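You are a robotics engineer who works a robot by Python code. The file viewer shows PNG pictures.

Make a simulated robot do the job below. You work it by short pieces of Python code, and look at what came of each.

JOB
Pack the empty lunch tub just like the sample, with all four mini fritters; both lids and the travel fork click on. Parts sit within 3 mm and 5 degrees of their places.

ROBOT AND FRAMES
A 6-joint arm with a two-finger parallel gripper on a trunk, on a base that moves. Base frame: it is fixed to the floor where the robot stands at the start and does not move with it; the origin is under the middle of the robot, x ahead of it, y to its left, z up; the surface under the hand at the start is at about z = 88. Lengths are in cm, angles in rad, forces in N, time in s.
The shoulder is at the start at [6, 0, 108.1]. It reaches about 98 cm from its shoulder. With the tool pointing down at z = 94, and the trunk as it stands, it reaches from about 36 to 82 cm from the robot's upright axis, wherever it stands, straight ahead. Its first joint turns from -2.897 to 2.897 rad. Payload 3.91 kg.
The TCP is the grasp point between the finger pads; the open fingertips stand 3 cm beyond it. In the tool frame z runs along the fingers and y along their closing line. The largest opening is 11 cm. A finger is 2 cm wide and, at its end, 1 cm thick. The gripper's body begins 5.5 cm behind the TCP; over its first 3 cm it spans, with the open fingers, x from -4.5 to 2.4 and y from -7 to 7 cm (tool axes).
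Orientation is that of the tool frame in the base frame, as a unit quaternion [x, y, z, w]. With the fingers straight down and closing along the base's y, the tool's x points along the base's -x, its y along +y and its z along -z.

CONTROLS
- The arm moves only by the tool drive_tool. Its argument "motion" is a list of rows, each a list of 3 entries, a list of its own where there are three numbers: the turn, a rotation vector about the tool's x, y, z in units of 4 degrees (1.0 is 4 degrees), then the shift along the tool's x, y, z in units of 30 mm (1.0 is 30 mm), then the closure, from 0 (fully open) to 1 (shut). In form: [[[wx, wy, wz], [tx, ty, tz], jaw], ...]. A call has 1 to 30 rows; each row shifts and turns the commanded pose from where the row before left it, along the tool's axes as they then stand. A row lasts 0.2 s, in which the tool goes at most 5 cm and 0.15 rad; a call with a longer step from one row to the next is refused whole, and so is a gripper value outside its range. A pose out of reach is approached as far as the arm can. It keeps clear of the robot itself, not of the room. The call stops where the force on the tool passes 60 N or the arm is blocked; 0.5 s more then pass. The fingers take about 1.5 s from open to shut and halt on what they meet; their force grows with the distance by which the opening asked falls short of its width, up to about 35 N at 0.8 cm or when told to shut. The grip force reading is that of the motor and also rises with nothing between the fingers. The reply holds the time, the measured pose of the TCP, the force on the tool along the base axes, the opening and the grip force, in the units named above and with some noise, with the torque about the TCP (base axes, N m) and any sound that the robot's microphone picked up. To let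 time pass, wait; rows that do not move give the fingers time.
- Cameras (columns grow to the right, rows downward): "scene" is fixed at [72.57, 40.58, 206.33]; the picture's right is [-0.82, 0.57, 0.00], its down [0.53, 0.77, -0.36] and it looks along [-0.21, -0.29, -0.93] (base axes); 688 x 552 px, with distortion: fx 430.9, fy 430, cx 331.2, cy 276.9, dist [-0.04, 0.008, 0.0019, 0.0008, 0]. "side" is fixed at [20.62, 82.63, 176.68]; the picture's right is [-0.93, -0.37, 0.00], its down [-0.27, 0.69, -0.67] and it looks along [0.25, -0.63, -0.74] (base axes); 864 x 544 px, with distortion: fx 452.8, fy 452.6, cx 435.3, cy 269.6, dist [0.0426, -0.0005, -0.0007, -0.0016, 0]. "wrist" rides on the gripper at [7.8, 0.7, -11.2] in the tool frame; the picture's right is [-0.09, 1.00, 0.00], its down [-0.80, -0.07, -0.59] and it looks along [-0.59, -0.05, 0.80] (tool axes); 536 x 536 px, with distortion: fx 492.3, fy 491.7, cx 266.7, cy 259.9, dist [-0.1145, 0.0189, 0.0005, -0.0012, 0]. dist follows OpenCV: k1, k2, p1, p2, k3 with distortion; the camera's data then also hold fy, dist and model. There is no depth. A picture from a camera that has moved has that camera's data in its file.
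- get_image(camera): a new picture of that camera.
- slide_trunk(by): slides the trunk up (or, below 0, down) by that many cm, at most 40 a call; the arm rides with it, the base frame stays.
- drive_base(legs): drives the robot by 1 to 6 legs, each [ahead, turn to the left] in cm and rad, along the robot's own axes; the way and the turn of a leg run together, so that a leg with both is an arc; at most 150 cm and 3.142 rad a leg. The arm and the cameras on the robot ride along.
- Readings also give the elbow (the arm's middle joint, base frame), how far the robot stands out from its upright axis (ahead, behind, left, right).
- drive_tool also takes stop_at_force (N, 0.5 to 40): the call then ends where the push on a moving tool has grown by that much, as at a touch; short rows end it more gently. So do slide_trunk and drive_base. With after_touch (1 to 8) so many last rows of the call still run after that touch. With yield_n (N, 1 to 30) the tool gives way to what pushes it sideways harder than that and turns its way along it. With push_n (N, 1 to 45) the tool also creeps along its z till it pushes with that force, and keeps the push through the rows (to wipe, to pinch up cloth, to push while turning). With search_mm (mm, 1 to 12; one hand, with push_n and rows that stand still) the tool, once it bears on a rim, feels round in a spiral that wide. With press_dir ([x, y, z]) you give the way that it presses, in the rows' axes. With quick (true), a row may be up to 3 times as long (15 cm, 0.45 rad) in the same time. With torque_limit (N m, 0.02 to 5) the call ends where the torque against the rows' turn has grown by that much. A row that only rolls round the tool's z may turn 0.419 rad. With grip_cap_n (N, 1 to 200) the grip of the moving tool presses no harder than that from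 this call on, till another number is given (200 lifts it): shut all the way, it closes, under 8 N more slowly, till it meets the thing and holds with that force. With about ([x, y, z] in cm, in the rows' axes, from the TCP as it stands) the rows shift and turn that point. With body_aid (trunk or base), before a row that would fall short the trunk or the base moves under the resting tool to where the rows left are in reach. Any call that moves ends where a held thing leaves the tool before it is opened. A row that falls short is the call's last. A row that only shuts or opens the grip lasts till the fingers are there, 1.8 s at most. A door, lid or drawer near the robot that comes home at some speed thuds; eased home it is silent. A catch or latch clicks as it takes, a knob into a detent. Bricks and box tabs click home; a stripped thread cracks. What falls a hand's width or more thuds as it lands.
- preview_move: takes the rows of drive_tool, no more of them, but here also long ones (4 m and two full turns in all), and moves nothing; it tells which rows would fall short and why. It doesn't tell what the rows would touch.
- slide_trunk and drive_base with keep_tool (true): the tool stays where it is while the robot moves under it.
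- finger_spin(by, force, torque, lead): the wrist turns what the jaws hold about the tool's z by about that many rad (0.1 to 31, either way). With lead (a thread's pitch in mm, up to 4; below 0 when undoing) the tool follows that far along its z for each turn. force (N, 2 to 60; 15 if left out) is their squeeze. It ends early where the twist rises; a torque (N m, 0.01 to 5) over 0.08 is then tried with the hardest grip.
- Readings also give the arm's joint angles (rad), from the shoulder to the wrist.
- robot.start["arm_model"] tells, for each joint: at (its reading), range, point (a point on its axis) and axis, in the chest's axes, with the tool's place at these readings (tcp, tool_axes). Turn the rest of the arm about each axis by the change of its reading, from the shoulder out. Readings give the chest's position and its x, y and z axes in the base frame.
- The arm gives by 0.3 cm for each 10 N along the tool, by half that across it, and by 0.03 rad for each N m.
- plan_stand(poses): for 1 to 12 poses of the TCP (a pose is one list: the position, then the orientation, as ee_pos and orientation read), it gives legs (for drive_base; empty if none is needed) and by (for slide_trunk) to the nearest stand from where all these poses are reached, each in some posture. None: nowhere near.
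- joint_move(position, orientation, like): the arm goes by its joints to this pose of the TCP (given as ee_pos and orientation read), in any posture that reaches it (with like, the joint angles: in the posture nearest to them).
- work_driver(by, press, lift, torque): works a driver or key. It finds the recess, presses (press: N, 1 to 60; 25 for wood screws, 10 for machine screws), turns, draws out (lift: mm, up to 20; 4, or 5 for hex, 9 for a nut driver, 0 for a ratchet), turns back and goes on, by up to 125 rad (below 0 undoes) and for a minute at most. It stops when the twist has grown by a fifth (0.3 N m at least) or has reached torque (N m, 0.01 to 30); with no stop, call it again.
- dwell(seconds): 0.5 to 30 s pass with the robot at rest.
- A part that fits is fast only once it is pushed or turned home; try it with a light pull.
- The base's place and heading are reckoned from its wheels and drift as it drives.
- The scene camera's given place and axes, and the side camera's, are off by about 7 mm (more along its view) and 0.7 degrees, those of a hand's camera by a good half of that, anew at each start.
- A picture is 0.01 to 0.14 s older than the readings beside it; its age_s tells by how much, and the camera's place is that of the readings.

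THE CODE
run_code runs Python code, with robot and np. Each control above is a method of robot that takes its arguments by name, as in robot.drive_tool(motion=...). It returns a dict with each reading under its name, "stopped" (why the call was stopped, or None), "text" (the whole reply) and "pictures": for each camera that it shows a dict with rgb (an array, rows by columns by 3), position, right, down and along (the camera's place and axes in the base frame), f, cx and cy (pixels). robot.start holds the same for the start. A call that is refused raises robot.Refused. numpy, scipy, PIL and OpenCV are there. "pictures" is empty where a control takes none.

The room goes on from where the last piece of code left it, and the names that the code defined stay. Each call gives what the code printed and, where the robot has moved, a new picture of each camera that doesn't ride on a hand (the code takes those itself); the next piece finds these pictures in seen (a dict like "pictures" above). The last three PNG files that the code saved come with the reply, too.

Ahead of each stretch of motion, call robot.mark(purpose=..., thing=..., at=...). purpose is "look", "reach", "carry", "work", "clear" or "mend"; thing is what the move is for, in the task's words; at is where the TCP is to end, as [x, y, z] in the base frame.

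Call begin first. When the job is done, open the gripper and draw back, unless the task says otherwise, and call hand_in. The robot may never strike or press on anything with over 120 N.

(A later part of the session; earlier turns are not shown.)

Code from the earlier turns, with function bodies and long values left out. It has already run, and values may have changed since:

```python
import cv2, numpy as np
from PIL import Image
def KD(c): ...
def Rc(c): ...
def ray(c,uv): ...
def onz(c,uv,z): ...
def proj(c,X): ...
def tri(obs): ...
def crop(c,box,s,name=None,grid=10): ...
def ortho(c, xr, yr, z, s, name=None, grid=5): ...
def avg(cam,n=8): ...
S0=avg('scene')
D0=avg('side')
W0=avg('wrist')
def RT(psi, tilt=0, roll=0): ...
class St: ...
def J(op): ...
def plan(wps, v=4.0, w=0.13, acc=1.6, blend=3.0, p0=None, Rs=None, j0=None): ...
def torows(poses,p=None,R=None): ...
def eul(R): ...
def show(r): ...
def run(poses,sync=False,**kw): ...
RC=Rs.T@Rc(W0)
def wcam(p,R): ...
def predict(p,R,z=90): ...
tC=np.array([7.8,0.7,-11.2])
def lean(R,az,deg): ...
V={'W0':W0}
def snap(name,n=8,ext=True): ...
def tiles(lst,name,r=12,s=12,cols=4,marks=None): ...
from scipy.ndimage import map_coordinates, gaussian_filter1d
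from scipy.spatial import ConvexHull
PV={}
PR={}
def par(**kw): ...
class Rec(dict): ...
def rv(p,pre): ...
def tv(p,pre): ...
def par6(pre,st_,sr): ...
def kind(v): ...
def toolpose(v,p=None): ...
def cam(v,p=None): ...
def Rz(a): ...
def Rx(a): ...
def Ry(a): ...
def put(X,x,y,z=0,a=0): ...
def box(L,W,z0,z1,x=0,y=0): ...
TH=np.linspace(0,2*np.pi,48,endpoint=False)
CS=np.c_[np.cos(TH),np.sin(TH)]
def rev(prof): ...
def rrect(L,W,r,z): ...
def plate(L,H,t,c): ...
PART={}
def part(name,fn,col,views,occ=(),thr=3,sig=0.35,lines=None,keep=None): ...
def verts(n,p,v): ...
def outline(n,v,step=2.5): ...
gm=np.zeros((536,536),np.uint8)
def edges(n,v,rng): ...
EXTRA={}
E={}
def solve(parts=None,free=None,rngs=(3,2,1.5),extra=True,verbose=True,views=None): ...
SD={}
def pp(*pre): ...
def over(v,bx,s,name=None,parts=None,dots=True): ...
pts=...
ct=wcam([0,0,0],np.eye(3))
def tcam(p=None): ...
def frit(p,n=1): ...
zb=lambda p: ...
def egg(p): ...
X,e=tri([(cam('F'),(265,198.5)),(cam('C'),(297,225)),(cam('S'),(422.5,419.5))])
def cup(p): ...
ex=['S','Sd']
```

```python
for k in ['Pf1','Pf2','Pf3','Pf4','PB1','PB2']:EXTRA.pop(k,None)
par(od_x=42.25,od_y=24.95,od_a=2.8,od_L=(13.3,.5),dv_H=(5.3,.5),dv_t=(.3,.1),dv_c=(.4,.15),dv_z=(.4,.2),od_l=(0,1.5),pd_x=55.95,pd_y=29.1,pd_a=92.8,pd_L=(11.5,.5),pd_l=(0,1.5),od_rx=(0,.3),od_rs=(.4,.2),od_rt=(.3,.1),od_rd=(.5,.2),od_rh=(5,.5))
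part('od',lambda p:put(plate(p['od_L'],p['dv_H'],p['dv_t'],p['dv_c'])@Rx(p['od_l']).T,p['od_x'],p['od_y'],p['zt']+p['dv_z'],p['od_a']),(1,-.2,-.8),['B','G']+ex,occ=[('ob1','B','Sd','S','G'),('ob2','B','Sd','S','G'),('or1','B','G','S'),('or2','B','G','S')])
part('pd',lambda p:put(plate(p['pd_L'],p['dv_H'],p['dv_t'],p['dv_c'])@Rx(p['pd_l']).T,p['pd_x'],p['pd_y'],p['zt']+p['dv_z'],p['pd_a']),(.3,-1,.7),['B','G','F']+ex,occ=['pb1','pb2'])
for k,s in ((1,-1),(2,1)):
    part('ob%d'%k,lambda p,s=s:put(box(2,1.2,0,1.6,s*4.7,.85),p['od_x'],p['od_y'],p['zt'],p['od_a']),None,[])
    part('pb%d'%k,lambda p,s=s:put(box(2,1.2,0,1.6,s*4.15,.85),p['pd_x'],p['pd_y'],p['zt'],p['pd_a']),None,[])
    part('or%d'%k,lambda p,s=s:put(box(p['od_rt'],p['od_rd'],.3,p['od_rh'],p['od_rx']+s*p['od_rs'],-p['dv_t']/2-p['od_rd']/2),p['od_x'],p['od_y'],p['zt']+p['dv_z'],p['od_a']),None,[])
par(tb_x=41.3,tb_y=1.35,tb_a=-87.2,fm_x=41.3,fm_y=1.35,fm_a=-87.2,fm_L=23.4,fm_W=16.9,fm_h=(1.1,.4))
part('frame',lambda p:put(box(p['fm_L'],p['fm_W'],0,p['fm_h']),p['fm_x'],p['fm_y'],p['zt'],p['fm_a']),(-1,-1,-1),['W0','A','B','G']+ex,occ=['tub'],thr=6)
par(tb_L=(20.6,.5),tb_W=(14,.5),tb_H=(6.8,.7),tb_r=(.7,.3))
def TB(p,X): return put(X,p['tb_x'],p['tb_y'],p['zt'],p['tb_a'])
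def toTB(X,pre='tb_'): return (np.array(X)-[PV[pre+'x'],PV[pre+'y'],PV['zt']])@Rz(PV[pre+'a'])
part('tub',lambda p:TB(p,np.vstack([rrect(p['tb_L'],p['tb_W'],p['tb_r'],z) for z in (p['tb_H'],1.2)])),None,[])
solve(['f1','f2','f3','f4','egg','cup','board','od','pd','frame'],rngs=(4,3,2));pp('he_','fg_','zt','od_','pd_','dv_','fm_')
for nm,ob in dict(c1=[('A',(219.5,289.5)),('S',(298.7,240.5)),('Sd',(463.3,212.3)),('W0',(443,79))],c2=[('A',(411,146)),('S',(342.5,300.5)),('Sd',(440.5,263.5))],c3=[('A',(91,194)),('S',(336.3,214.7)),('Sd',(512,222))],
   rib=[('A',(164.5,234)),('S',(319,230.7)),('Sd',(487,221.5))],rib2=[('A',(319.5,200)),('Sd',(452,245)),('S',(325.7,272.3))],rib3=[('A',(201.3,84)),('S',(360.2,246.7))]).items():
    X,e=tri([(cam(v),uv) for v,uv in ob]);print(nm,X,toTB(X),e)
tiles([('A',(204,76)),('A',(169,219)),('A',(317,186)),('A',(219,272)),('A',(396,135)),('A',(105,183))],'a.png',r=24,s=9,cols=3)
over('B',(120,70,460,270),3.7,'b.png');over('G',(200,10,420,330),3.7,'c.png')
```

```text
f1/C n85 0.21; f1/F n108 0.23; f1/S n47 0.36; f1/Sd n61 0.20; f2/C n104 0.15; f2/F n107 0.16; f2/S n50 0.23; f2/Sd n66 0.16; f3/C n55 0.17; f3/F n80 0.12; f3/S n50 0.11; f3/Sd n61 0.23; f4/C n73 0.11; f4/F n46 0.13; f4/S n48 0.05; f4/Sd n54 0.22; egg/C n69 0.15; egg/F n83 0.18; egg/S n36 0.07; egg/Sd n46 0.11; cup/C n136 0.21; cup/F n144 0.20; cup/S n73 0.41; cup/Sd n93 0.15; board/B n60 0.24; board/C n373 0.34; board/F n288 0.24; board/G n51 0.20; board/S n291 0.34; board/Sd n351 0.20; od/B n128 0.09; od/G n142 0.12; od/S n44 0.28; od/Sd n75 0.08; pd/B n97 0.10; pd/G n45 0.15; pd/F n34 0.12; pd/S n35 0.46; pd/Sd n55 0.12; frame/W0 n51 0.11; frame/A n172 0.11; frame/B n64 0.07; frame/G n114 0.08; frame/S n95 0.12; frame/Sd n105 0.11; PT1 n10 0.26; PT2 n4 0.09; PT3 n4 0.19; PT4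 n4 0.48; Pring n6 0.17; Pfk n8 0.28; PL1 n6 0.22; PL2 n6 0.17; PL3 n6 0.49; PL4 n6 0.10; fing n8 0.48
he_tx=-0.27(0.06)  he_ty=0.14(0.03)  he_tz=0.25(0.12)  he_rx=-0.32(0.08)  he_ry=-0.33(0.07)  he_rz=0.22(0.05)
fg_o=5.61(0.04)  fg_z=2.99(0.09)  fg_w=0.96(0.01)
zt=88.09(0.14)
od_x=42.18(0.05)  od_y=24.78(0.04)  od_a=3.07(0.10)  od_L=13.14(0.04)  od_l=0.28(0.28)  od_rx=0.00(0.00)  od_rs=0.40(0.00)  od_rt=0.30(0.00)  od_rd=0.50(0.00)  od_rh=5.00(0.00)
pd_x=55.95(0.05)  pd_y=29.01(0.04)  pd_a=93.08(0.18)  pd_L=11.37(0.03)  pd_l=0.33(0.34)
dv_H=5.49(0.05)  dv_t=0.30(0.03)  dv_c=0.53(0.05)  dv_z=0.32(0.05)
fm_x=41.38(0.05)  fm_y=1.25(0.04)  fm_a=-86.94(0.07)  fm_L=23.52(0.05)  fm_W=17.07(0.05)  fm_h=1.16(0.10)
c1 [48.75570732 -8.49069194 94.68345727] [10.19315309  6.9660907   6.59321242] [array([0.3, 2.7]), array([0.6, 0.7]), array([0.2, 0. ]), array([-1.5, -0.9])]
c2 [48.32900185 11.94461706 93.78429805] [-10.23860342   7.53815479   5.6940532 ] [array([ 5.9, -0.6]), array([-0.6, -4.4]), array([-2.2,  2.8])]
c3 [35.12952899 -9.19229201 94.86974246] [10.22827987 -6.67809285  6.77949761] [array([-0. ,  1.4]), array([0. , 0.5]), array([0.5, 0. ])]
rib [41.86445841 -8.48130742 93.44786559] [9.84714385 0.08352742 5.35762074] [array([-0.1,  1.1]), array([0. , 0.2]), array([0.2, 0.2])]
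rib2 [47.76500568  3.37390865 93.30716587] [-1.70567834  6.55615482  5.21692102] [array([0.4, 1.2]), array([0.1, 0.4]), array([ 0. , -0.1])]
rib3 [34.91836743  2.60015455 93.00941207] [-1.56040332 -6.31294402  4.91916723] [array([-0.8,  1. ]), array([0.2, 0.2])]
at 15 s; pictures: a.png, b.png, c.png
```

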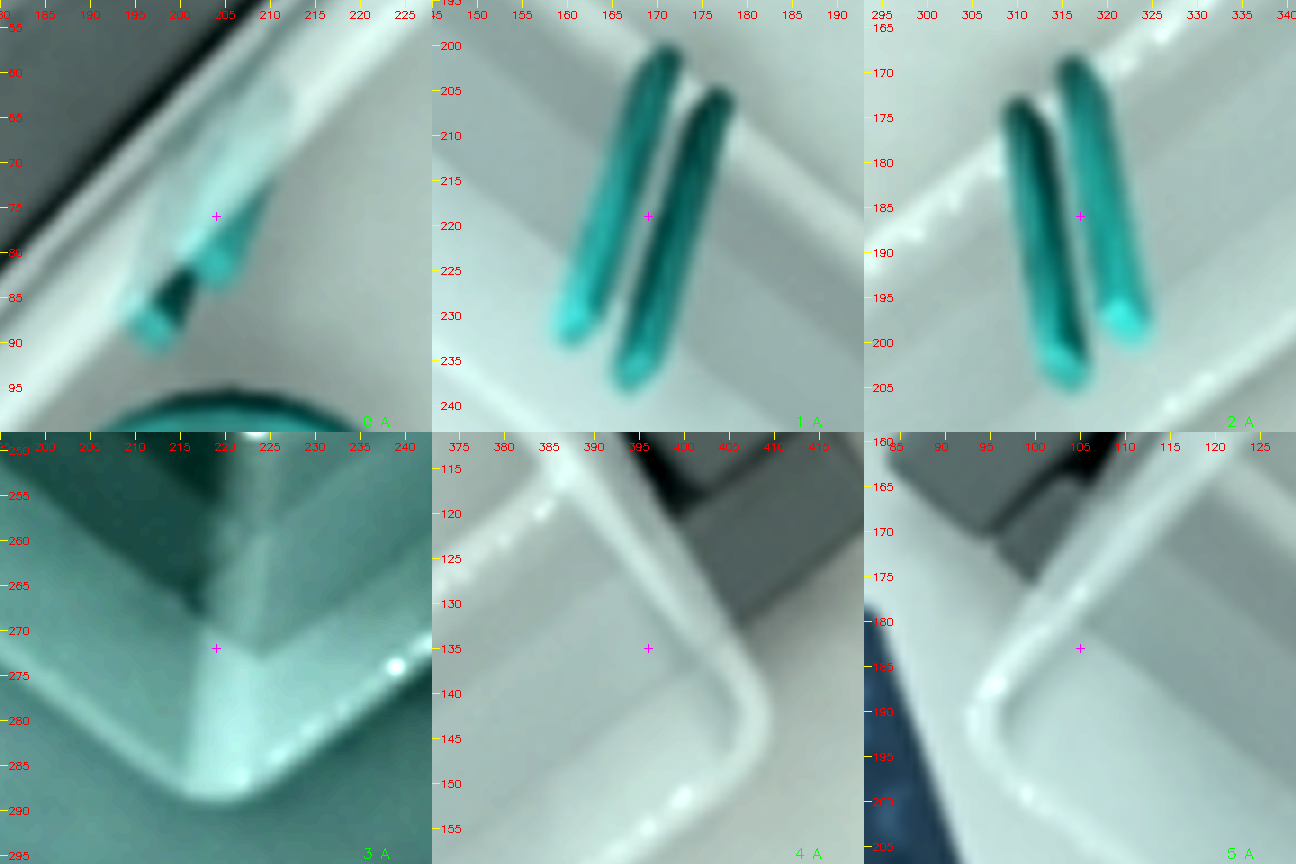

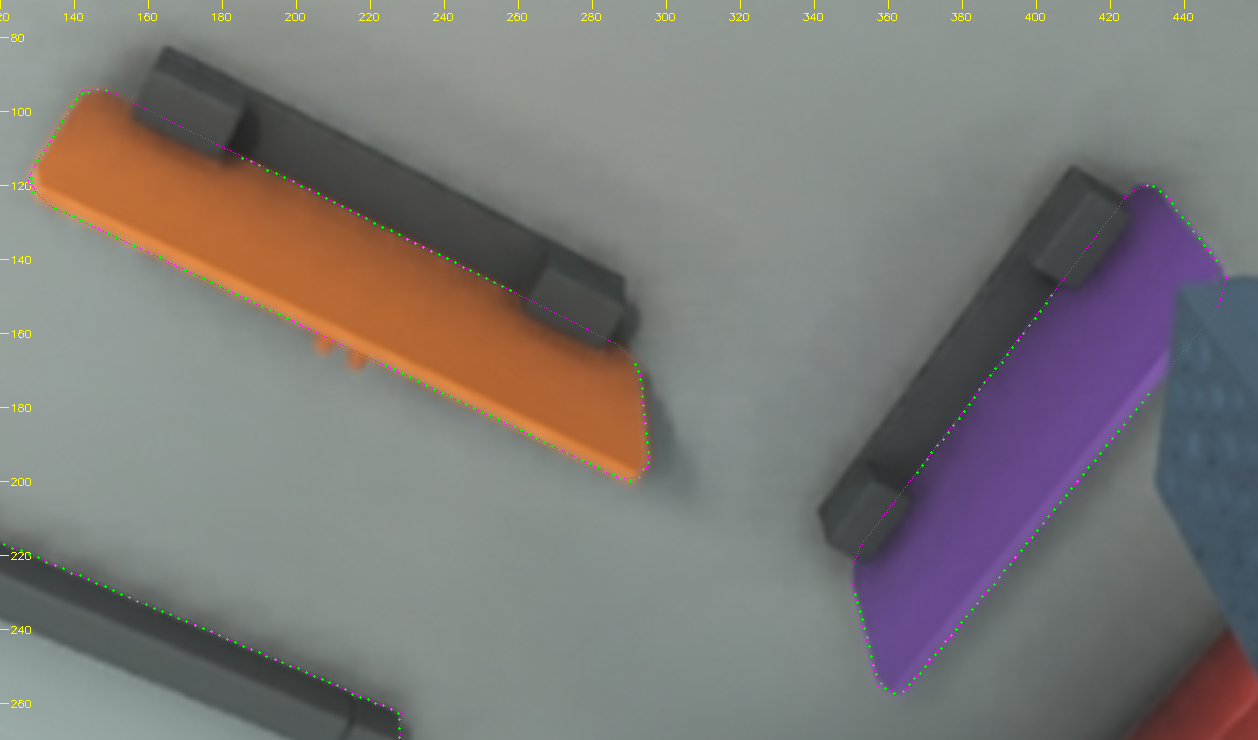

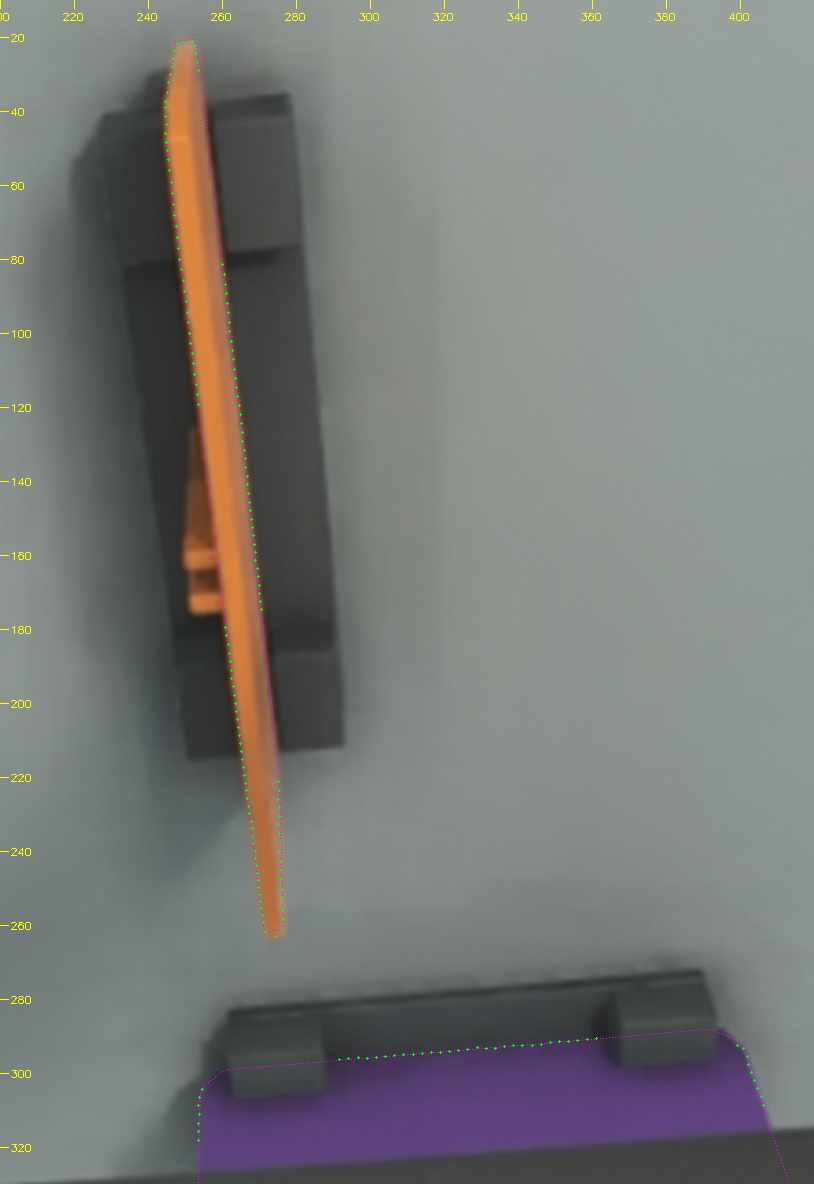

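```python
par(tb_x=41.38,tb_y=1.25,tb_a=-86.94,tb_L=(20.4,.5),tb_W=(13.9,.5),tb_H=(6.6,.5),tb_r=(.9,.3),tb_f=(.3,.05))
par(rb_u=(-1.7,.3),rb_s=(.37,.1),rb_t=(.3,.1),rb_d=(.35,.1),rb_w=(6.5,.3),rb_e=(9.75,.3),rb_h=(5.2,.4),rg_u=(1.35,.5),rg_w=(-3.5,.5),rg_R=(2,.2),rg_r=(1.7,.2),rg_h=(.4,.2))
teal=(-1,.45,.4)
def rib(p,k,s):
    if k==2: return box(p['rb_d'],p['rb_t'],p['tb_f'],p['rb_h'],p['rb_e'],s*p['rb_s'])
    return box(p['rb_t'],p['rb_d'],p['tb_f'],p['rb_h'],p['rb_u']+s*p['rb_s'],(2*k-1)*p['rb_w'])
RIBS=[]
for k in range(3):
    for s in(-1,1):
        n='rib%d%s'%(k,'ab'[s>0]);RIBS.append(n);part(n,lambda p,k=k,s=s:TB(p,rib(p,k,s)),(-1,-.1,-.1),['A'] if k else [])
EXTRA['rib0']=lambda p:((proj(cam('A',p),TB(p,[[p['rb_u']+s*p['rb_s'],-p['rb_w'],p['rb_h']] for s in(1,-1)]))-[(197,88.4),(204,81.3)])/.4).ravel()
EXTRA['ribx']=lambda p:np.concatenate([proj(cam(v,p),TB(p,[X]))-uv for v,X,uv in [('Sd',[p['rb_e'],0,p['rb_h']],(487,221.5)),('Sd',[p['rb_u'],p['rb_w'],p['rb_h']],(452,245))]])/.6
part('ring',lambda p:TB(p,put(rev([(p['rg_R'],0),(p['rg_R'],p['rg_h'])]),p['rg_u'],p['rg_w'],p['tb_f'])),(-1,-.1,-.1),['A','B']+ex)
PART['tub'].update(views=['A','W0','B','Sd'],col=(1,1,1),thr=2.5,keep=lambda v,uv,nn:(nn[:,1]<.5) if v=='Sd' else ((uv[:,1]>280) if v=='B' else np.ones(len(uv),bool)))
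# lid, fork, dip lid, dip pot on the counter
par(ld_x=67.7,ld_y=-32.2,ld_a=1.6,ld_L=(21.4,.5),ld_W=(14.9,.5),ld_h=(.9,.3),ld_t=(.3,.1),cl_L=(4,.3),cl_s=(.9,.2),cl_t=(.3,.1),cl_h=(1.4,.4),cl_z=(.9,.3),cl_u=(0,.3))
lidv=lambda p:box(p['ld_L'],p['ld_W'],0,p['ld_h'])
clipv=lambda p,s:box(p['cl_L'],p['cl_t'],p['cl_z'],p['cl_z']+p['cl_h'],p['cl_u'],s*p['cl_s'])
LD=lambda p,X:put(X,p['ld_x'],p['ld_y'],p['zt'],p['ld_a'])
part('lid',lambda p:LD(p,lidv(p)),(-1,-.1,-.1),['W0']+ex)
for s in(-1,1):part('clip'+'ab'[s>0],lambda p,s=s:LD(p,clipv(p,s)),(-1,-.1,-.1),['W0']+ex,occ=[('clip'+'ba'[s>0],'Sd')])
X,e=tri([(cam('W0'),(215,77)),(cam('Sd'),(482.8,190.3))]);print(X,e,tri([(cam('W0'),(171.5,82.7)),(cam('Sd'),(485.7,181.5))]))
par(fk_x=48.15,fk_y=-16.85,fk_a=-87.5,fk_L=(11,.5),fk_W=(1.4,.2),fk_h=(.7,.3),fk_T=(14.8,.5),fk_V=(2.3,.3),fk_g=(.4,.2))
FK=lambda p,X:put(X,p['fk_x'],p['fk_y'],p['zt'],p['fk_a'])
hand=lambda p:box(p['fk_L'],p['fk_W'],0,p['fk_h'],p['fk_L']/2)
head=lambda p:box(p['fk_T']-p['fk_L']+.2,p['fk_V'],0,p['fk_g'],(p['fk_T']+p['fk_L']-.2)/2)
yel=(.6,.4,-1)
part('fork',lambda p:FK(p,hand(p)),yel,['W0','A']+ex,occ=['head']);part('head',lambda p:FK(p,head(p)),yel,['W0','A']+ex,occ=['fork'],sig=.5)
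for k in ['PT1','PT2','PT3','PT4','Pring','Pfk','PL1','PL2','PL3','PL4']:EXTRA.pop(k,None)
solve(rngs=(3,2,1.5));pp('he_','sc_','sd_','fg_','zt','od_','pd_','dv_','fm_','tb_','rb_','rg_','ld_','cl_','fk_')
over('A',(70,0,440,340),3.4,'a.png');over('W0',(90,0,536,335),2.9,'b.png')
for nm,ob in dict(c1=[('D',(101.7,34.3)),('S',(601.5,533.5))],c2=[('D',(103,260.7)),('S',(553.5,478.3))],c3=[('D',(417.5,250.5)),('S',(489.5,541.5))],fa=[('D',(172.8,202)),('S',(548.5,505))],fb=[('D',(170.5,114)),('S',(568.5,528.5))],
  pot=[('D',(347.5,205)),('S',(511,542))],fk=[('D',(152.5,139)),('S',(570,515.5))]).items(): print(nm,tri([(cam(v),uv) for v,uv in ob]))
```

```text
[ 48.85309127 -27.61137851  88.19815145] [array([-0.2, -1.4]), array([-0.4, -0.2])] (array([ 49.03716414, -31.68909785,  88.5400487 ]), [array([0.1, 0.5]), array([0.1, 0.1])])
f1/C n82 0.19; f1/F n108 0.21; f1/S n47 0.28; f1/Sd n61 0.17; f2/C n104 0.16; f2/F n107 0.18; f2/S n50 0.20; f2/Sd n66 0.17; f3/C n56 0.16; f3/F n79 0.11; f3/S n50 0.12; f3/Sd n61 0.25; f4/C n73 0.12; f4/F n46 0.15; f4/S n48 0.06; f4/Sd n54 0.23; egg/C n69 0.16; egg/F n83 0.17; egg/S n36 0.07; egg/Sd n46 0.11; cup/C n136 0.20; cup/F n144 0.19; cup/S n73 0.43; cup/Sd n93 0.14; board/B n60 0.17; board/C n359 0.33; board/F n282 0.23; board/G n51 0.19; board/S n289 0.26; board/Sd n353 0.22; od/B n129 0.09; od/G n140 0.12; od/S n40 0.28; od/Sd n75 0.09; pd/B n97 0.10; pd/G n46 0.13; pd/F n34 0.16; pd/S n32 0.41; pd/Sd n55 0.12; frame/W0 n47 0.11; frame/A n172 0.11; frame/B n62 0.09; frame/G n113 0.07; frame/S n99 0.12; frame/Sd n106 0.13; tub/A n338 0.12; tub/W0 n78 0.11; tub/B n18 0.14; tub/Sd n118 0.21; rib1a/A n29 0.09; rib1b/A n29 0.10; rib2a/A n31 0.09; rib2b/A n31 0.07; ring/A n60 0.10; ring/B n24 0.13; ring/S n27 0.18; ring/Sd n26 0.09; lid/W0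 n216 0.24; lid/S n130 0.11; lid/Sd n126 0.17; clipa/W0 n23 0.12; clipa/S n23 0.14; clipa/Sd n13 0.12; clipb/W0 n24 0.23; clipb/S n23 0.16; clipb/Sd n13 0.11; fork/W0 n99 0.14; fork/A n57 0.14; fork/S n41 0.14; fork/Sd n31 0.08; head/W0 n48 0.08; head/S n19 0.28; head/Sd n14 0.29; fing n8 0.40; rib0 n4 0.13; ribx n4 0.38
he_tx=-0.27(0.05)  he_ty=0.15(0.03)  he_tz=0.23(0.12)  he_rx=-0.29(0.07)  he_ry=-0.34(0.07)  he_rz=0.26(0.05)
sc_tx=0.58(0.39)  sc_ty=0.65(0.28)  sc_tz=0.12(0.20)  sc_rx=-0.13(0.13)  sc_ry=0.34(0.19)  sc_rz=-0.36(0.06)
sd_tx=0.31(0.18)  sd_ty=-0.23(0.11)  sd_tz=0.44(0.18)  sd_rx=0.61(0.07)  sd_ry=-0.24(0.11)  sd_rz=-0.26(0.04)
fg_o=5.61(0.04)  fg_z=2.99(0.09)  fg_w=0.96(0.01)
zt=88.10(0.13)
od_x=42.14(0.04)  od_y=24.78(0.03)  od_a=3.03(0.09)  od_L=13.13(0.05)  od_l=0.24(0.29)  od_rx=0.00(0.00)  od_rs=0.40(0.00)  od_rt=0.30(0.00)  od_rd=0.50(0.00)  od_rh=5.00(0.00)
pd_x=55.92(0.04)  pd_y=29.00(0.03)  pd_a=93.02(0.18)  pd_L=11.36(0.03)  pd_l=0.28(0.34)
dv_H=5.48(0.05)  dv_t=0.30(0.03)  dv_c=0.53(0.05)  dv_z=0.34(0.05)
fm_x=41.40(0.05)  fm_y=1.23(0.04)  fm_a=-86.96(0.07)  fm_L=23.55(0.04)  fm_W=17.08(0.04)  fm_h=1.12(0.08)
tb_x=41.37(0.05)  tb_y=1.15(0.04)  tb_a=-87.17(0.08)  tb_L=20.82(0.04)  tb_W=14.18(0.03)  tb_H=6.06(0.05)  tb_r=1.16(0.07)  tb_f=0.29(0.04)
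rb_u=-1.88(0.02)  rb_s=0.36(0.01)  rb_t=0.26(0.02)  rb_d=0.40(0.04)  rb_w=6.41(0.02)  rb_e=9.66(0.03)  rb_h=5.27(0.06)
rg_u=1.38(0.03)  rg_w=-3.47(0.02)  rg_R=1.98(0.01)  rg_r=1.70(0.00)  rg_h=0.40(0.05)
ld_x=67.87(0.08)  ld_y=-32.23(0.07)  ld_a=1.89(0.16)  ld_L=21.41(0.09)  ld_W=14.90(0.07)  ld_h=0.65(0.10)  ld_t=0.30(0.00)
cl_L=4.28(0.07)  cl_s=0.95(0.01)  cl_t=0.29(0.04)  cl_h=1.23(0.08)  cl_z=1.01(0.07)  cl_u=0.02(0.05)
fk_x=48.24(0.06)  fk_y=-16.95(0.06)  fk_a=-86.89(0.14)  fk_L=10.89(0.11)  fk_W=1.29(0.04)  fk_h=0.76(0.11)  fk_T=14.89(0.06)  fk_V=2.36(0.05)  fk_g=0.23(0.11)
c1 (array([33.71783041, 93.33200787, 95.51102152]), [array([0.2, 0.6]), array([0.2, 0.1])])
c2 (array([34.10664305, 78.86830434, 94.39884992]), [array([-1.3,  1.4]), array([0. , 0.5])])
c3 (array([55.65150973, 79.69558777, 94.65294198]), [array([-0.8,  2.3]), array([0.4, 0.8])])
fa (array([38.50758972, 83.14162297, 92.17056686]), [array([-0.7,  1.7]), array([0.2, 0.6])])
fb (array([38.29141923, 89.35894048, 92.56173074]), [array([-0.1,  1.1]), array([0.3, 0.3])])
pot (array([51.279619  , 83.37136503, 92.49901207]), [array([-0.3,  1. ]), array([0.2, 0.3])])
fk (array([37.0649515 , 86.33689157, 95.78373828]), [array([-0.3,  1.5]), array([0.3, 0.4])])
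at 15 s; pictures: a.png, b.png
```

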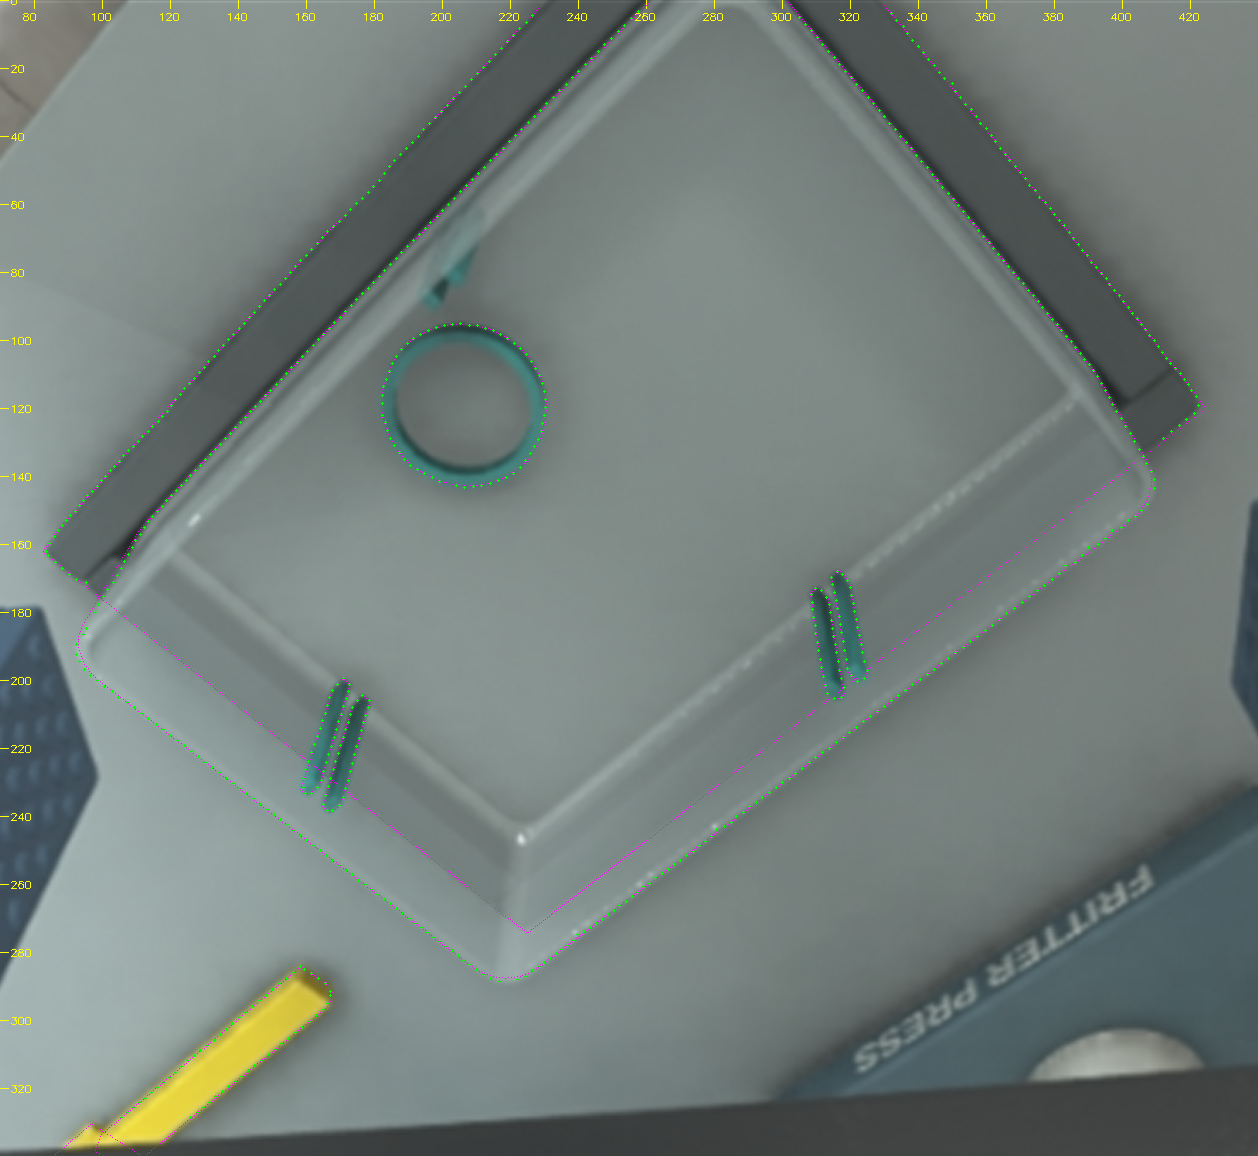

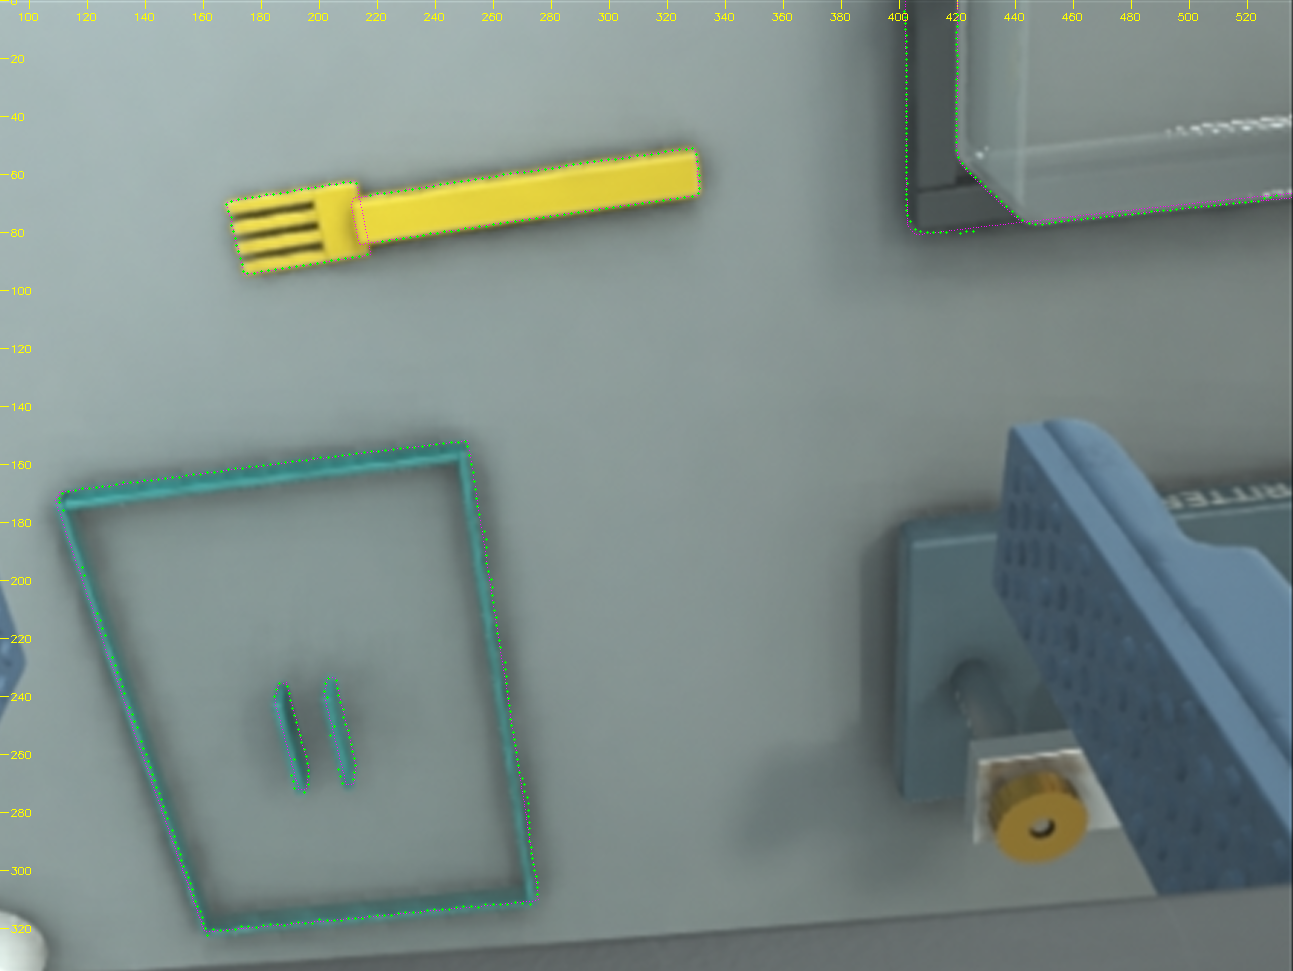

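```python
par(tb_L=(20.4,.5),tb_W=(13.9,.5),tb_H=(6.6,.5),tb_r=(.9,.3))
def kt(v,uv,nn):
    if v=='A': return nn[:,1]>.05
    if v=='W0': return (nn[:,1]>.5)&(uv[:,0]>440)
    if v=='B': return (uv[:,1]>310)&(uv[:,0]>180)&(nn[:,0]>.3)
    if v=='Sd': return nn[:,1]<-.1
    return nn[:,1]<-.1
PART['tub']['views']=[]
part('rim',lambda p:TB(p,rrect(p['tb_L'],p['tb_W'],p['tb_r'],p['tb_H'])),(1,1,1),['A','W0','B','Sd','S'],thr=2,keep=kt)
EXTRA['tbfm']=lambda p:np.array([(p['tb_x']-p['fm_x'])/.06,(p['tb_y']-p['fm_y'])/.06,(p['tb_a']-p['fm_a'])/.15])
par(sa_x=44.6,sa_y=86.7,sa_a=2.5,sl_z=(6,.5),s1_u=-6.1,s1_w=-3.2,s2_u=-6.1,s2_w=3.2,sp_u=6.7,sp_w=-3.5,sp_z=(4.6,.7),pl_R=(2.5,.3),pl_h=(.8,.3),se_u=1.4,se_w=-3.45,se_z=(.3,.3),su_u=4.2,su_w=3.4,su_a=0,sf_u=-7.6,sf_w=0,sf_z=(1,.3),po_R=(2.2,.3),po_r=(2.1,.3),po_h=(4,.5))
SA=lambda p,X:put(X,p['sa_x'],p['sa_y'],p['zt'],p['sa_a'])
part('slid',lambda p:SA(p,lidv(p)+[0,0,p['sl_z']]),(-1,.3,.3),['D','S'])
for s in(-1,1):part('sclip'+'ab'[s>0],lambda p,s=s:SA(p,clipv(p,s)+[0,0,p['sl_z']]),(-1,.45,.6),['D'],occ=['sfork'] if s>0 else [])
part('sfork',lambda p:SA(p,hand(p)+[p['sf_u'],p['sf_w'],p['sl_z']+p['sf_z']]),yel,['D','S'],occ=['shead','sclipa'])
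part('shead',lambda p:SA(p,head(p)+[p['sf_u'],p['sf_w'],p['sl_z']+p['sf_z']]),yel,['D'],occ=['sfork'])
for k in(1,2):part('s%d'%k,lambda p,k=k:SA(p,frit(p,2)+[p['s%d_u'%k],p['s%d_w'%k],p['tb_f']]),(1,-.3,-.7),['D','S'],occ=['sfork','sod']+(['s1'] if k==2 else []))
part('sod',lambda p:SA(p,put(plate(p['od_L'],p['dv_H'],p['dv_t'],p['dv_c']),p['rb_u'],0,p['tb_f'],90)),(1,-.3,-.7),['D','S'],occ=['sfork','sclipa','sclipb'],keep=lambda v,uv,nn:((uv[:,1]>100)&(uv[:,1]<238)) if v=='D' else abs(nn[:,0]*.75-nn[:,1]*.66)>.9)
part('spl',lambda p:SA(p,rev([(p['pl_R'],-p['pl_h']),(p['pl_R'],0)])+[p['sp_u'],p['sp_w'],p['sp_z']]),(-.6,-.4,1),['D','S'])
part('spo',lambda p:SA(p,rev([(p['po_r'],0),(p['po_R'],p['po_h'])])+[p['sp_u'],p['sp_w'],p['tb_f']]),(1,1,1),[])
part('segg',lambda p:SA(p,egg(p)+[p['se_u'],p['se_w'],p['se_z']]),(1,.8,.6),['D'],keep=lambda v,uv,nn:nn[:,0]+nn[:,1]*.6>-.3)
part('scup',lambda p:SA(p,put(cup(p),p['su_u'],p['su_w'],p['tb_f'],p['su_a'])),(-.2,.7,-1),['D'],occ=['sfork','shead','sclipa','sclipb'])
SP=['slid','sclipa','sclipb','sfork','shead','s1','s2','sod','spl','segg','scup']
solve(['slid','sfork'],free=['sa_','sl_','sf_'],rngs=(8,5,3),extra=False,verbose=False)
solve(SP,free=['sa_','sl_','sf_','s1_','s2_','sp_','se_','su_','pl_'],rngs=(6,4,3),extra=False,verbose=False)
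solve(rngs=(3,2,1.5));pp('he_','fg_','zt','od_','pd_','dv_','fm_','tb_','rb_','rg_','ld_','cl_','fk_','fr_','cu_','sa_','sl_','sf_','s1_','s2_','sp_','se_','su_','pl_','A.','B.','C.','D.','F.','G.','W0.')
over('D',(90,20,430,275),4,'a.png',SP+['spo']);over('S',(480,470,610,552),9,'b.png',SP);over('A',(70,0,440,340),3.4,'c.png')
```

```text
f1/C n83 0.18; f1/F n108 0.22; f1/S n47 0.40; f1/Sd n61 0.21; f2/C n104 0.16; f2/F n107 0.17; f2/S n50 0.24; f2/Sd n66 0.19; f3/C n56 0.18; f3/F n79 0.11; f3/S n50 0.14; f3/Sd n61 0.24; f4/C n73 0.11; f4/F n46 0.15; f4/S n48 0.07; f4/Sd n54 0.24; egg/C n69 0.17; egg/F n83 0.19; egg/S n36 0.12; egg/Sd n46 0.12; cup/C n136 0.15; cup/F n144 0.17; cup/S n73 0.48; cup/Sd n94 0.16; board/B n61 0.11; board/C n365 0.32; board/F n284 0.24; board/G n51 0.13; board/S n291 0.33; board/Sd n352 0.16; od/B n129 0.12; od/G n140 0.13; od/S n40 0.37; od/Sd n75 0.09; pd/B n97 0.11; pd/G n45 0.13; pd/F n34 0.12; pd/S n33 0.29; pd/Sd n55 0.11; frame/W0 n47 0.08; frame/A n173 0.10; frame/B n62 0.09; frame/G n110 0.07; frame/S n99 0.13; frame/Sd n107 0.16; rib1a/A n29 0.07; rib1b/A n29 0.11; rib2a/A n31 0.10; rib2b/A n31 0.08; ring/A n62 0.13; ring/B n24 0.13; ring/S n27 0.23; ring/Sd n26 0.14; lid/W0 n226 0.55; lid/S n131 0.11; lid/Sd n126 0.21; clipa/W0 n25 0.17; clipa/S n23 0.21; clipa/Sd n13 0.15; clipb/W0 n27 0.31; clipb/S n23 0.22; clipb/Sd n12 0.07; fork/W0 n99 0.10; fork/A n57 0.13; fork/S n41 0.15; fork/Sd n31 0.07; head/W0 n48 0.09; head/S n19 0.27; head/Sd n14 0.31; rim/A n164 0.11; rim/W0 n42 0.07; rim/B n6 0.33; rim/Sd n66 0.13; rim/S n73 0.25; slid/D n423 0.13; slid/S n132 0.19; sclipa/D n60 0.23; sclipb/D n33 0.11; sfork/D n93 0.16; sfork/S n48 0.18; shead/D n61 0.11; s1/D n93 0.16; s1/S n33 0.18; s2/D n74 0.13; s2/S n27 0.14; sod/D n80 0.06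; sod/S n32 0.34; spl/D n79 0.18; spl/S n34 0.09; segg/D n38 0.23; scup/D n73 0.11; fing n8 0.34; rib0 n4 0.22; ribx n4 0.34; tbfm n3 0.94
he_tx=-0.21(0.05)  he_ty=0.16(0.02)  he_tz=0.09(0.08)  he_rx=-0.28(0.06)  he_ry=-0.40(0.06)  he_rz=0.27(0.04)
fg_o=5.64(0.03)  fg_z=2.91(0.08)  fg_w=0.97(0.01)
zt=88.29(0.09)
od_x=42.13(0.04)  od_y=24.78(0.03)  od_a=3.02(0.09)  od_L=13.14(0.04)  od_l=0.22(0.21)  od_rx=0.00(0.00)  od_rs=0.40(0.00)  od_rt=0.30(0.00)  od_rd=0.50(0.00)  od_rh=5.00(0.00)
pd_x=55.93(0.04)  pd_y=29.00(0.03)  pd_a=93.05(0.17)  pd_L=11.37(0.03)  pd_l=0.17(0.28)
dv_H=5.51(0.05)  dv_t=0.30(0.02)  dv_c=0.53(0.05)  dv_z=0.28(0.05)
fm_x=41.39(0.05)  fm_y=1.24(0.04)  fm_a=-87.01(0.07)  fm_L=23.58(0.04)  fm_W=17.09(0.04)  fm_h=1.06(0.08)
tb_x=41.32(0.05)  tb_y=1.21(0.04)  tb_a=-87.15(0.07)  tb_L=20.69(0.09)  tb_W=14.08(0.06)  tb_H=6.20(0.06)  tb_r=0.90(0.11)  tb_f=0.33(0.04)
rb_u=-1.85(0.02)  rb_s=0.36(0.01)  rb_t=0.26(0.02)  rb_d=0.39(0.04)  rb_w=6.39(0.02)  rb_e=9.67(0.04)  rb_h=5.31(0.06)
rg_u=1.41(0.03)  rg_w=-3.45(0.02)  rg_R=1.98(0.01)  rg_r=1.70(0.00)  rg_h=0.37(0.05)
ld_x=67.89(0.06)  ld_y=-32.24(0.06)  ld_a=1.84(0.16)  ld_L=21.52(0.06)  ld_W=14.87(0.04)  ld_h=0.63(0.07)  ld_t=0.30(0.00)
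cl_L=4.32(0.03)  cl_s=0.96(0.01)  cl_t=0.35(0.02)  cl_h=1.31(0.07)  cl_z=1.00(0.06)  cl_u=-0.02(0.02)
fk_x=48.21(0.05)  fk_y=-16.94(0.06)  fk_a=-86.91(0.12)  fk_L=10.91(0.05)  fk_W=1.30(0.03)  fk_h=0.75(0.09)  fk_T=14.88(0.05)  fk_V=2.33(0.03)  fk_g=0.25(0.09)
fr_R=2.80(0.01)  fr_H=1.56(0.04)  fr_r=2.53(0.03)  fr_c=0.34(0.03)
cu_x=50.69(0.04)  cu_y=50.00(0.03)  cu_a=24.66(0.24)  cu_L=9.34(0.04)  cu_W=5.27(0.04)  cu_H=3.27(0.06)  cu_r=1.29(0.05)  cu_d=0.43(0.03)
sa_x=44.58(0.04)  sa_y=86.71(0.06)  sa_a=2.28(0.08)
sl_z=5.91(0.07)
sf_u=-7.56(0.03)  sf_w=-0.09(0.04)  sf_z=1.10(0.11)
s1_u=-6.15(0.02)  s1_w=-3.22(0.03)
s2_u=-6.16(0.02)  s2_w=3.22(0.04)
sp_u=6.69(0.04)  sp_w=-3.58(0.03)  sp_z=4.16(0.10)
se_u=1.44(0.08)  se_w=-3.53(0.05)  se_z=0.08(0.23)
su_u=4.31(0.04)  su_w=3.53(0.04)  su_a=0.09(0.32)
pl_R=2.56(0.02)  pl_h=0.24(0.11)
A.tx=0.04(0.02)  A.ty=0.02(0.02)  A.tz=0.03(0.03)  A.rx=0.01(0.04)  A.ry=-0.07(0.04)  A.rz=0.04(0.04)
B.tx=-0.06(0.02)  B.ty=-0.00(0.02)  B.tz=-0.02(0.02)  B.rx=0.04(0.04)  B.ry=0.08(0.04)  B.rz=-0.03(0.04)
C.tx=0.04(0.02)  C.ty=-0.01(0.02)  C.tz=-0.01(0.02)  C.rx=-0.01(0.04)  C.ry=-0.03(0.04)  C.rz=0.04(0.04)
D.tx=-0.01(0.03)  D.ty=-0.01(0.03)  D.tz=-0.01(0.03)  D.rx=-0.02(0.05)  D.ry=0.02(0.05)  D.rz=0.01(0.05)
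F.tx=0.01(0.02)  F.ty=0.02(0.02)  F.tz=0.01(0.02)  F.rx=0.02(0.04)  F.ry=-0.03(0.04)  F.rz=-0.03(0.04)
G.tx=0.00(0.02)  G.ty=-0.01(0.02)  G.tz=0.01(0.02)  G.rx=-0.02(0.04)  G.ry=-0.00(0.04)  G.rz=-0.00(0.04)
W0.tx=-0.02(0.03)  W0.ty=-0.01(0.03)  W0.tz=-0.00(0.03)  W0.rx=-0.02(0.05)  W0.ry=0.02(0.04)  W0.rz=0.00(0.04)
at 15 s; pictures: a.png, b.png, c.png
```

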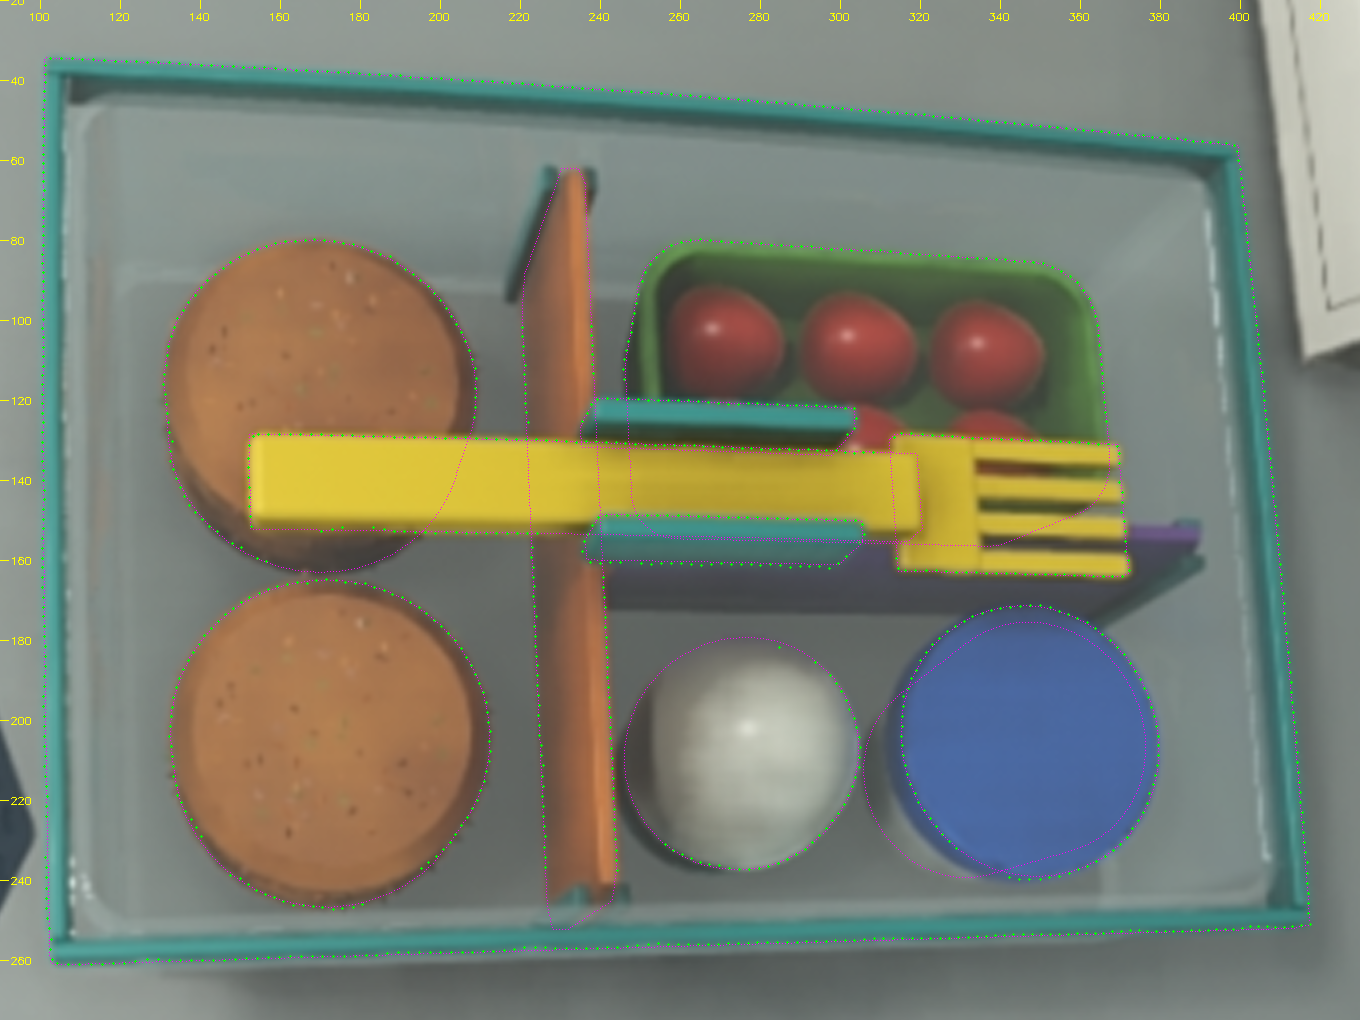

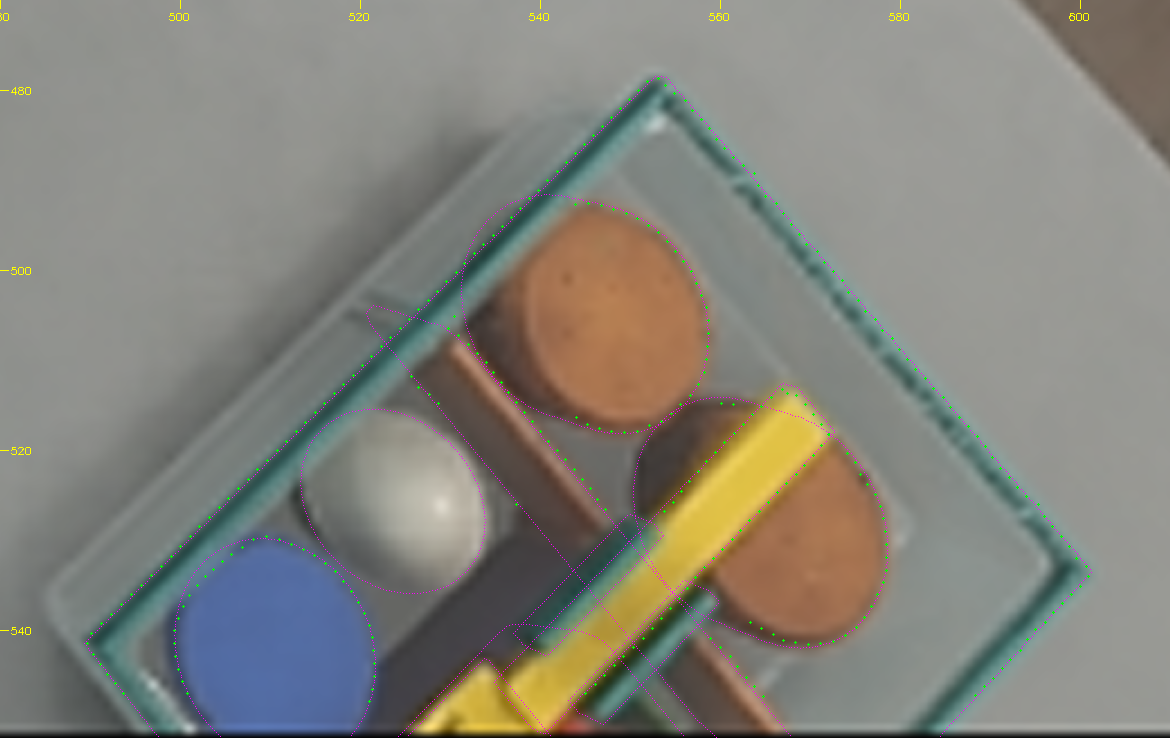

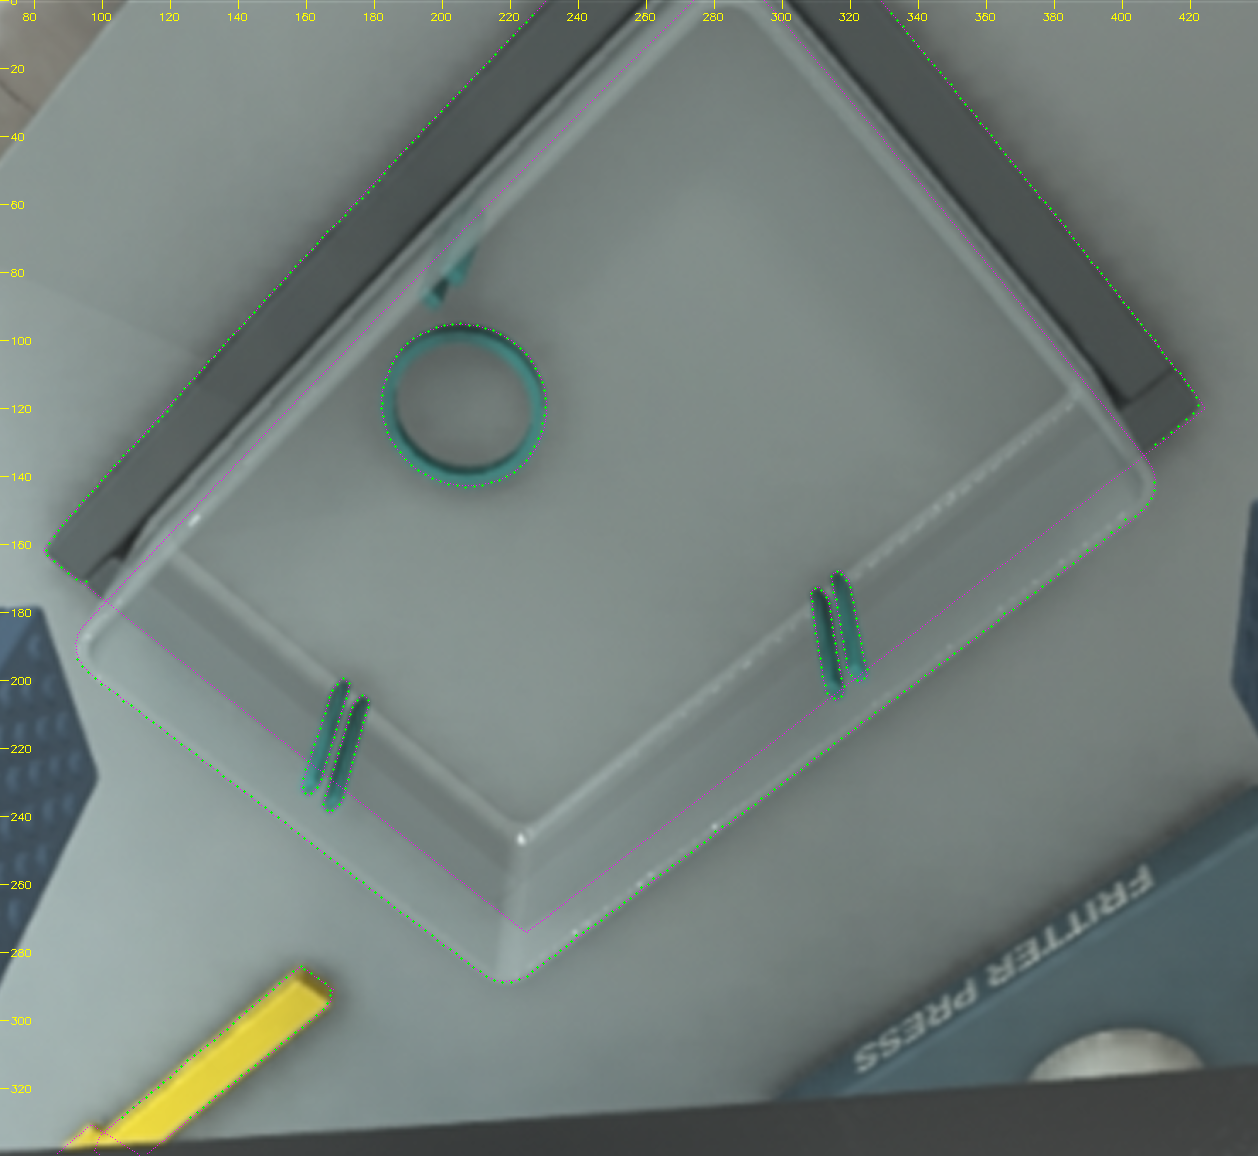

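```python
o=crop(V['B'],(410,125,536,320),6,grid=10);o2=crop(V['W0'],(0,155,126,350),6,grid=10)
tc=tcam()
for im,s,b in((o,1,(410,125)),(o2,-1,(0,155))):
    for t in(0,.5,1,1.5,2):
        for z in np.arange(3,-4.1,-1):
            q=(proj(tc,[1,s*(5.6+t),z])-b)*6;cv2.circle(im,(int(q[0]),int(q[1])),2,(255,0,0) if z else (255,255,0),-1)
Image.fromarray(np.hstack([o2,o])).save('a.png')
def ontool(uv,x):
    d=ray(tc,uv);o=tc['position'];return o+d*((x-o[0])/d[:,0])[:,None]
print(np.round(ontool([(438,147),(447,146),(458,144.5),(468,147),(480,158),(490,173),(498,185),(510,188),(522,189),(535,202)],1),2))
c=cam('B_d');q=proj(c,toolpose('B')[0]);crop(V['B_d'],(q[0]-55,q[1]-65,q[0]+55,q[1]+35),10,'b.png')
c=cam('C_d');q=proj(c,toolpose('C')[0]);crop(V['C_d'],(q[0]-65,q[1]-75,q[0]+65,q[1]+35),9,'c.png')
```

```text
[[ 1.    5.62  2.85]
 [ 1.    5.91  2.88]
 [ 1.    6.28  2.93]
 [ 1.    6.52  2.71]
 [ 1.    6.61  1.91]
 [ 1.    6.55  0.96]
 [ 1.    6.5   0.26]
 [ 1.    6.75  0.06]
 [ 1.    7.04 -0.03]
 [ 1.    7.09 -0.71]]
at 15 s; pictures: a.png, b.png, c.png
```

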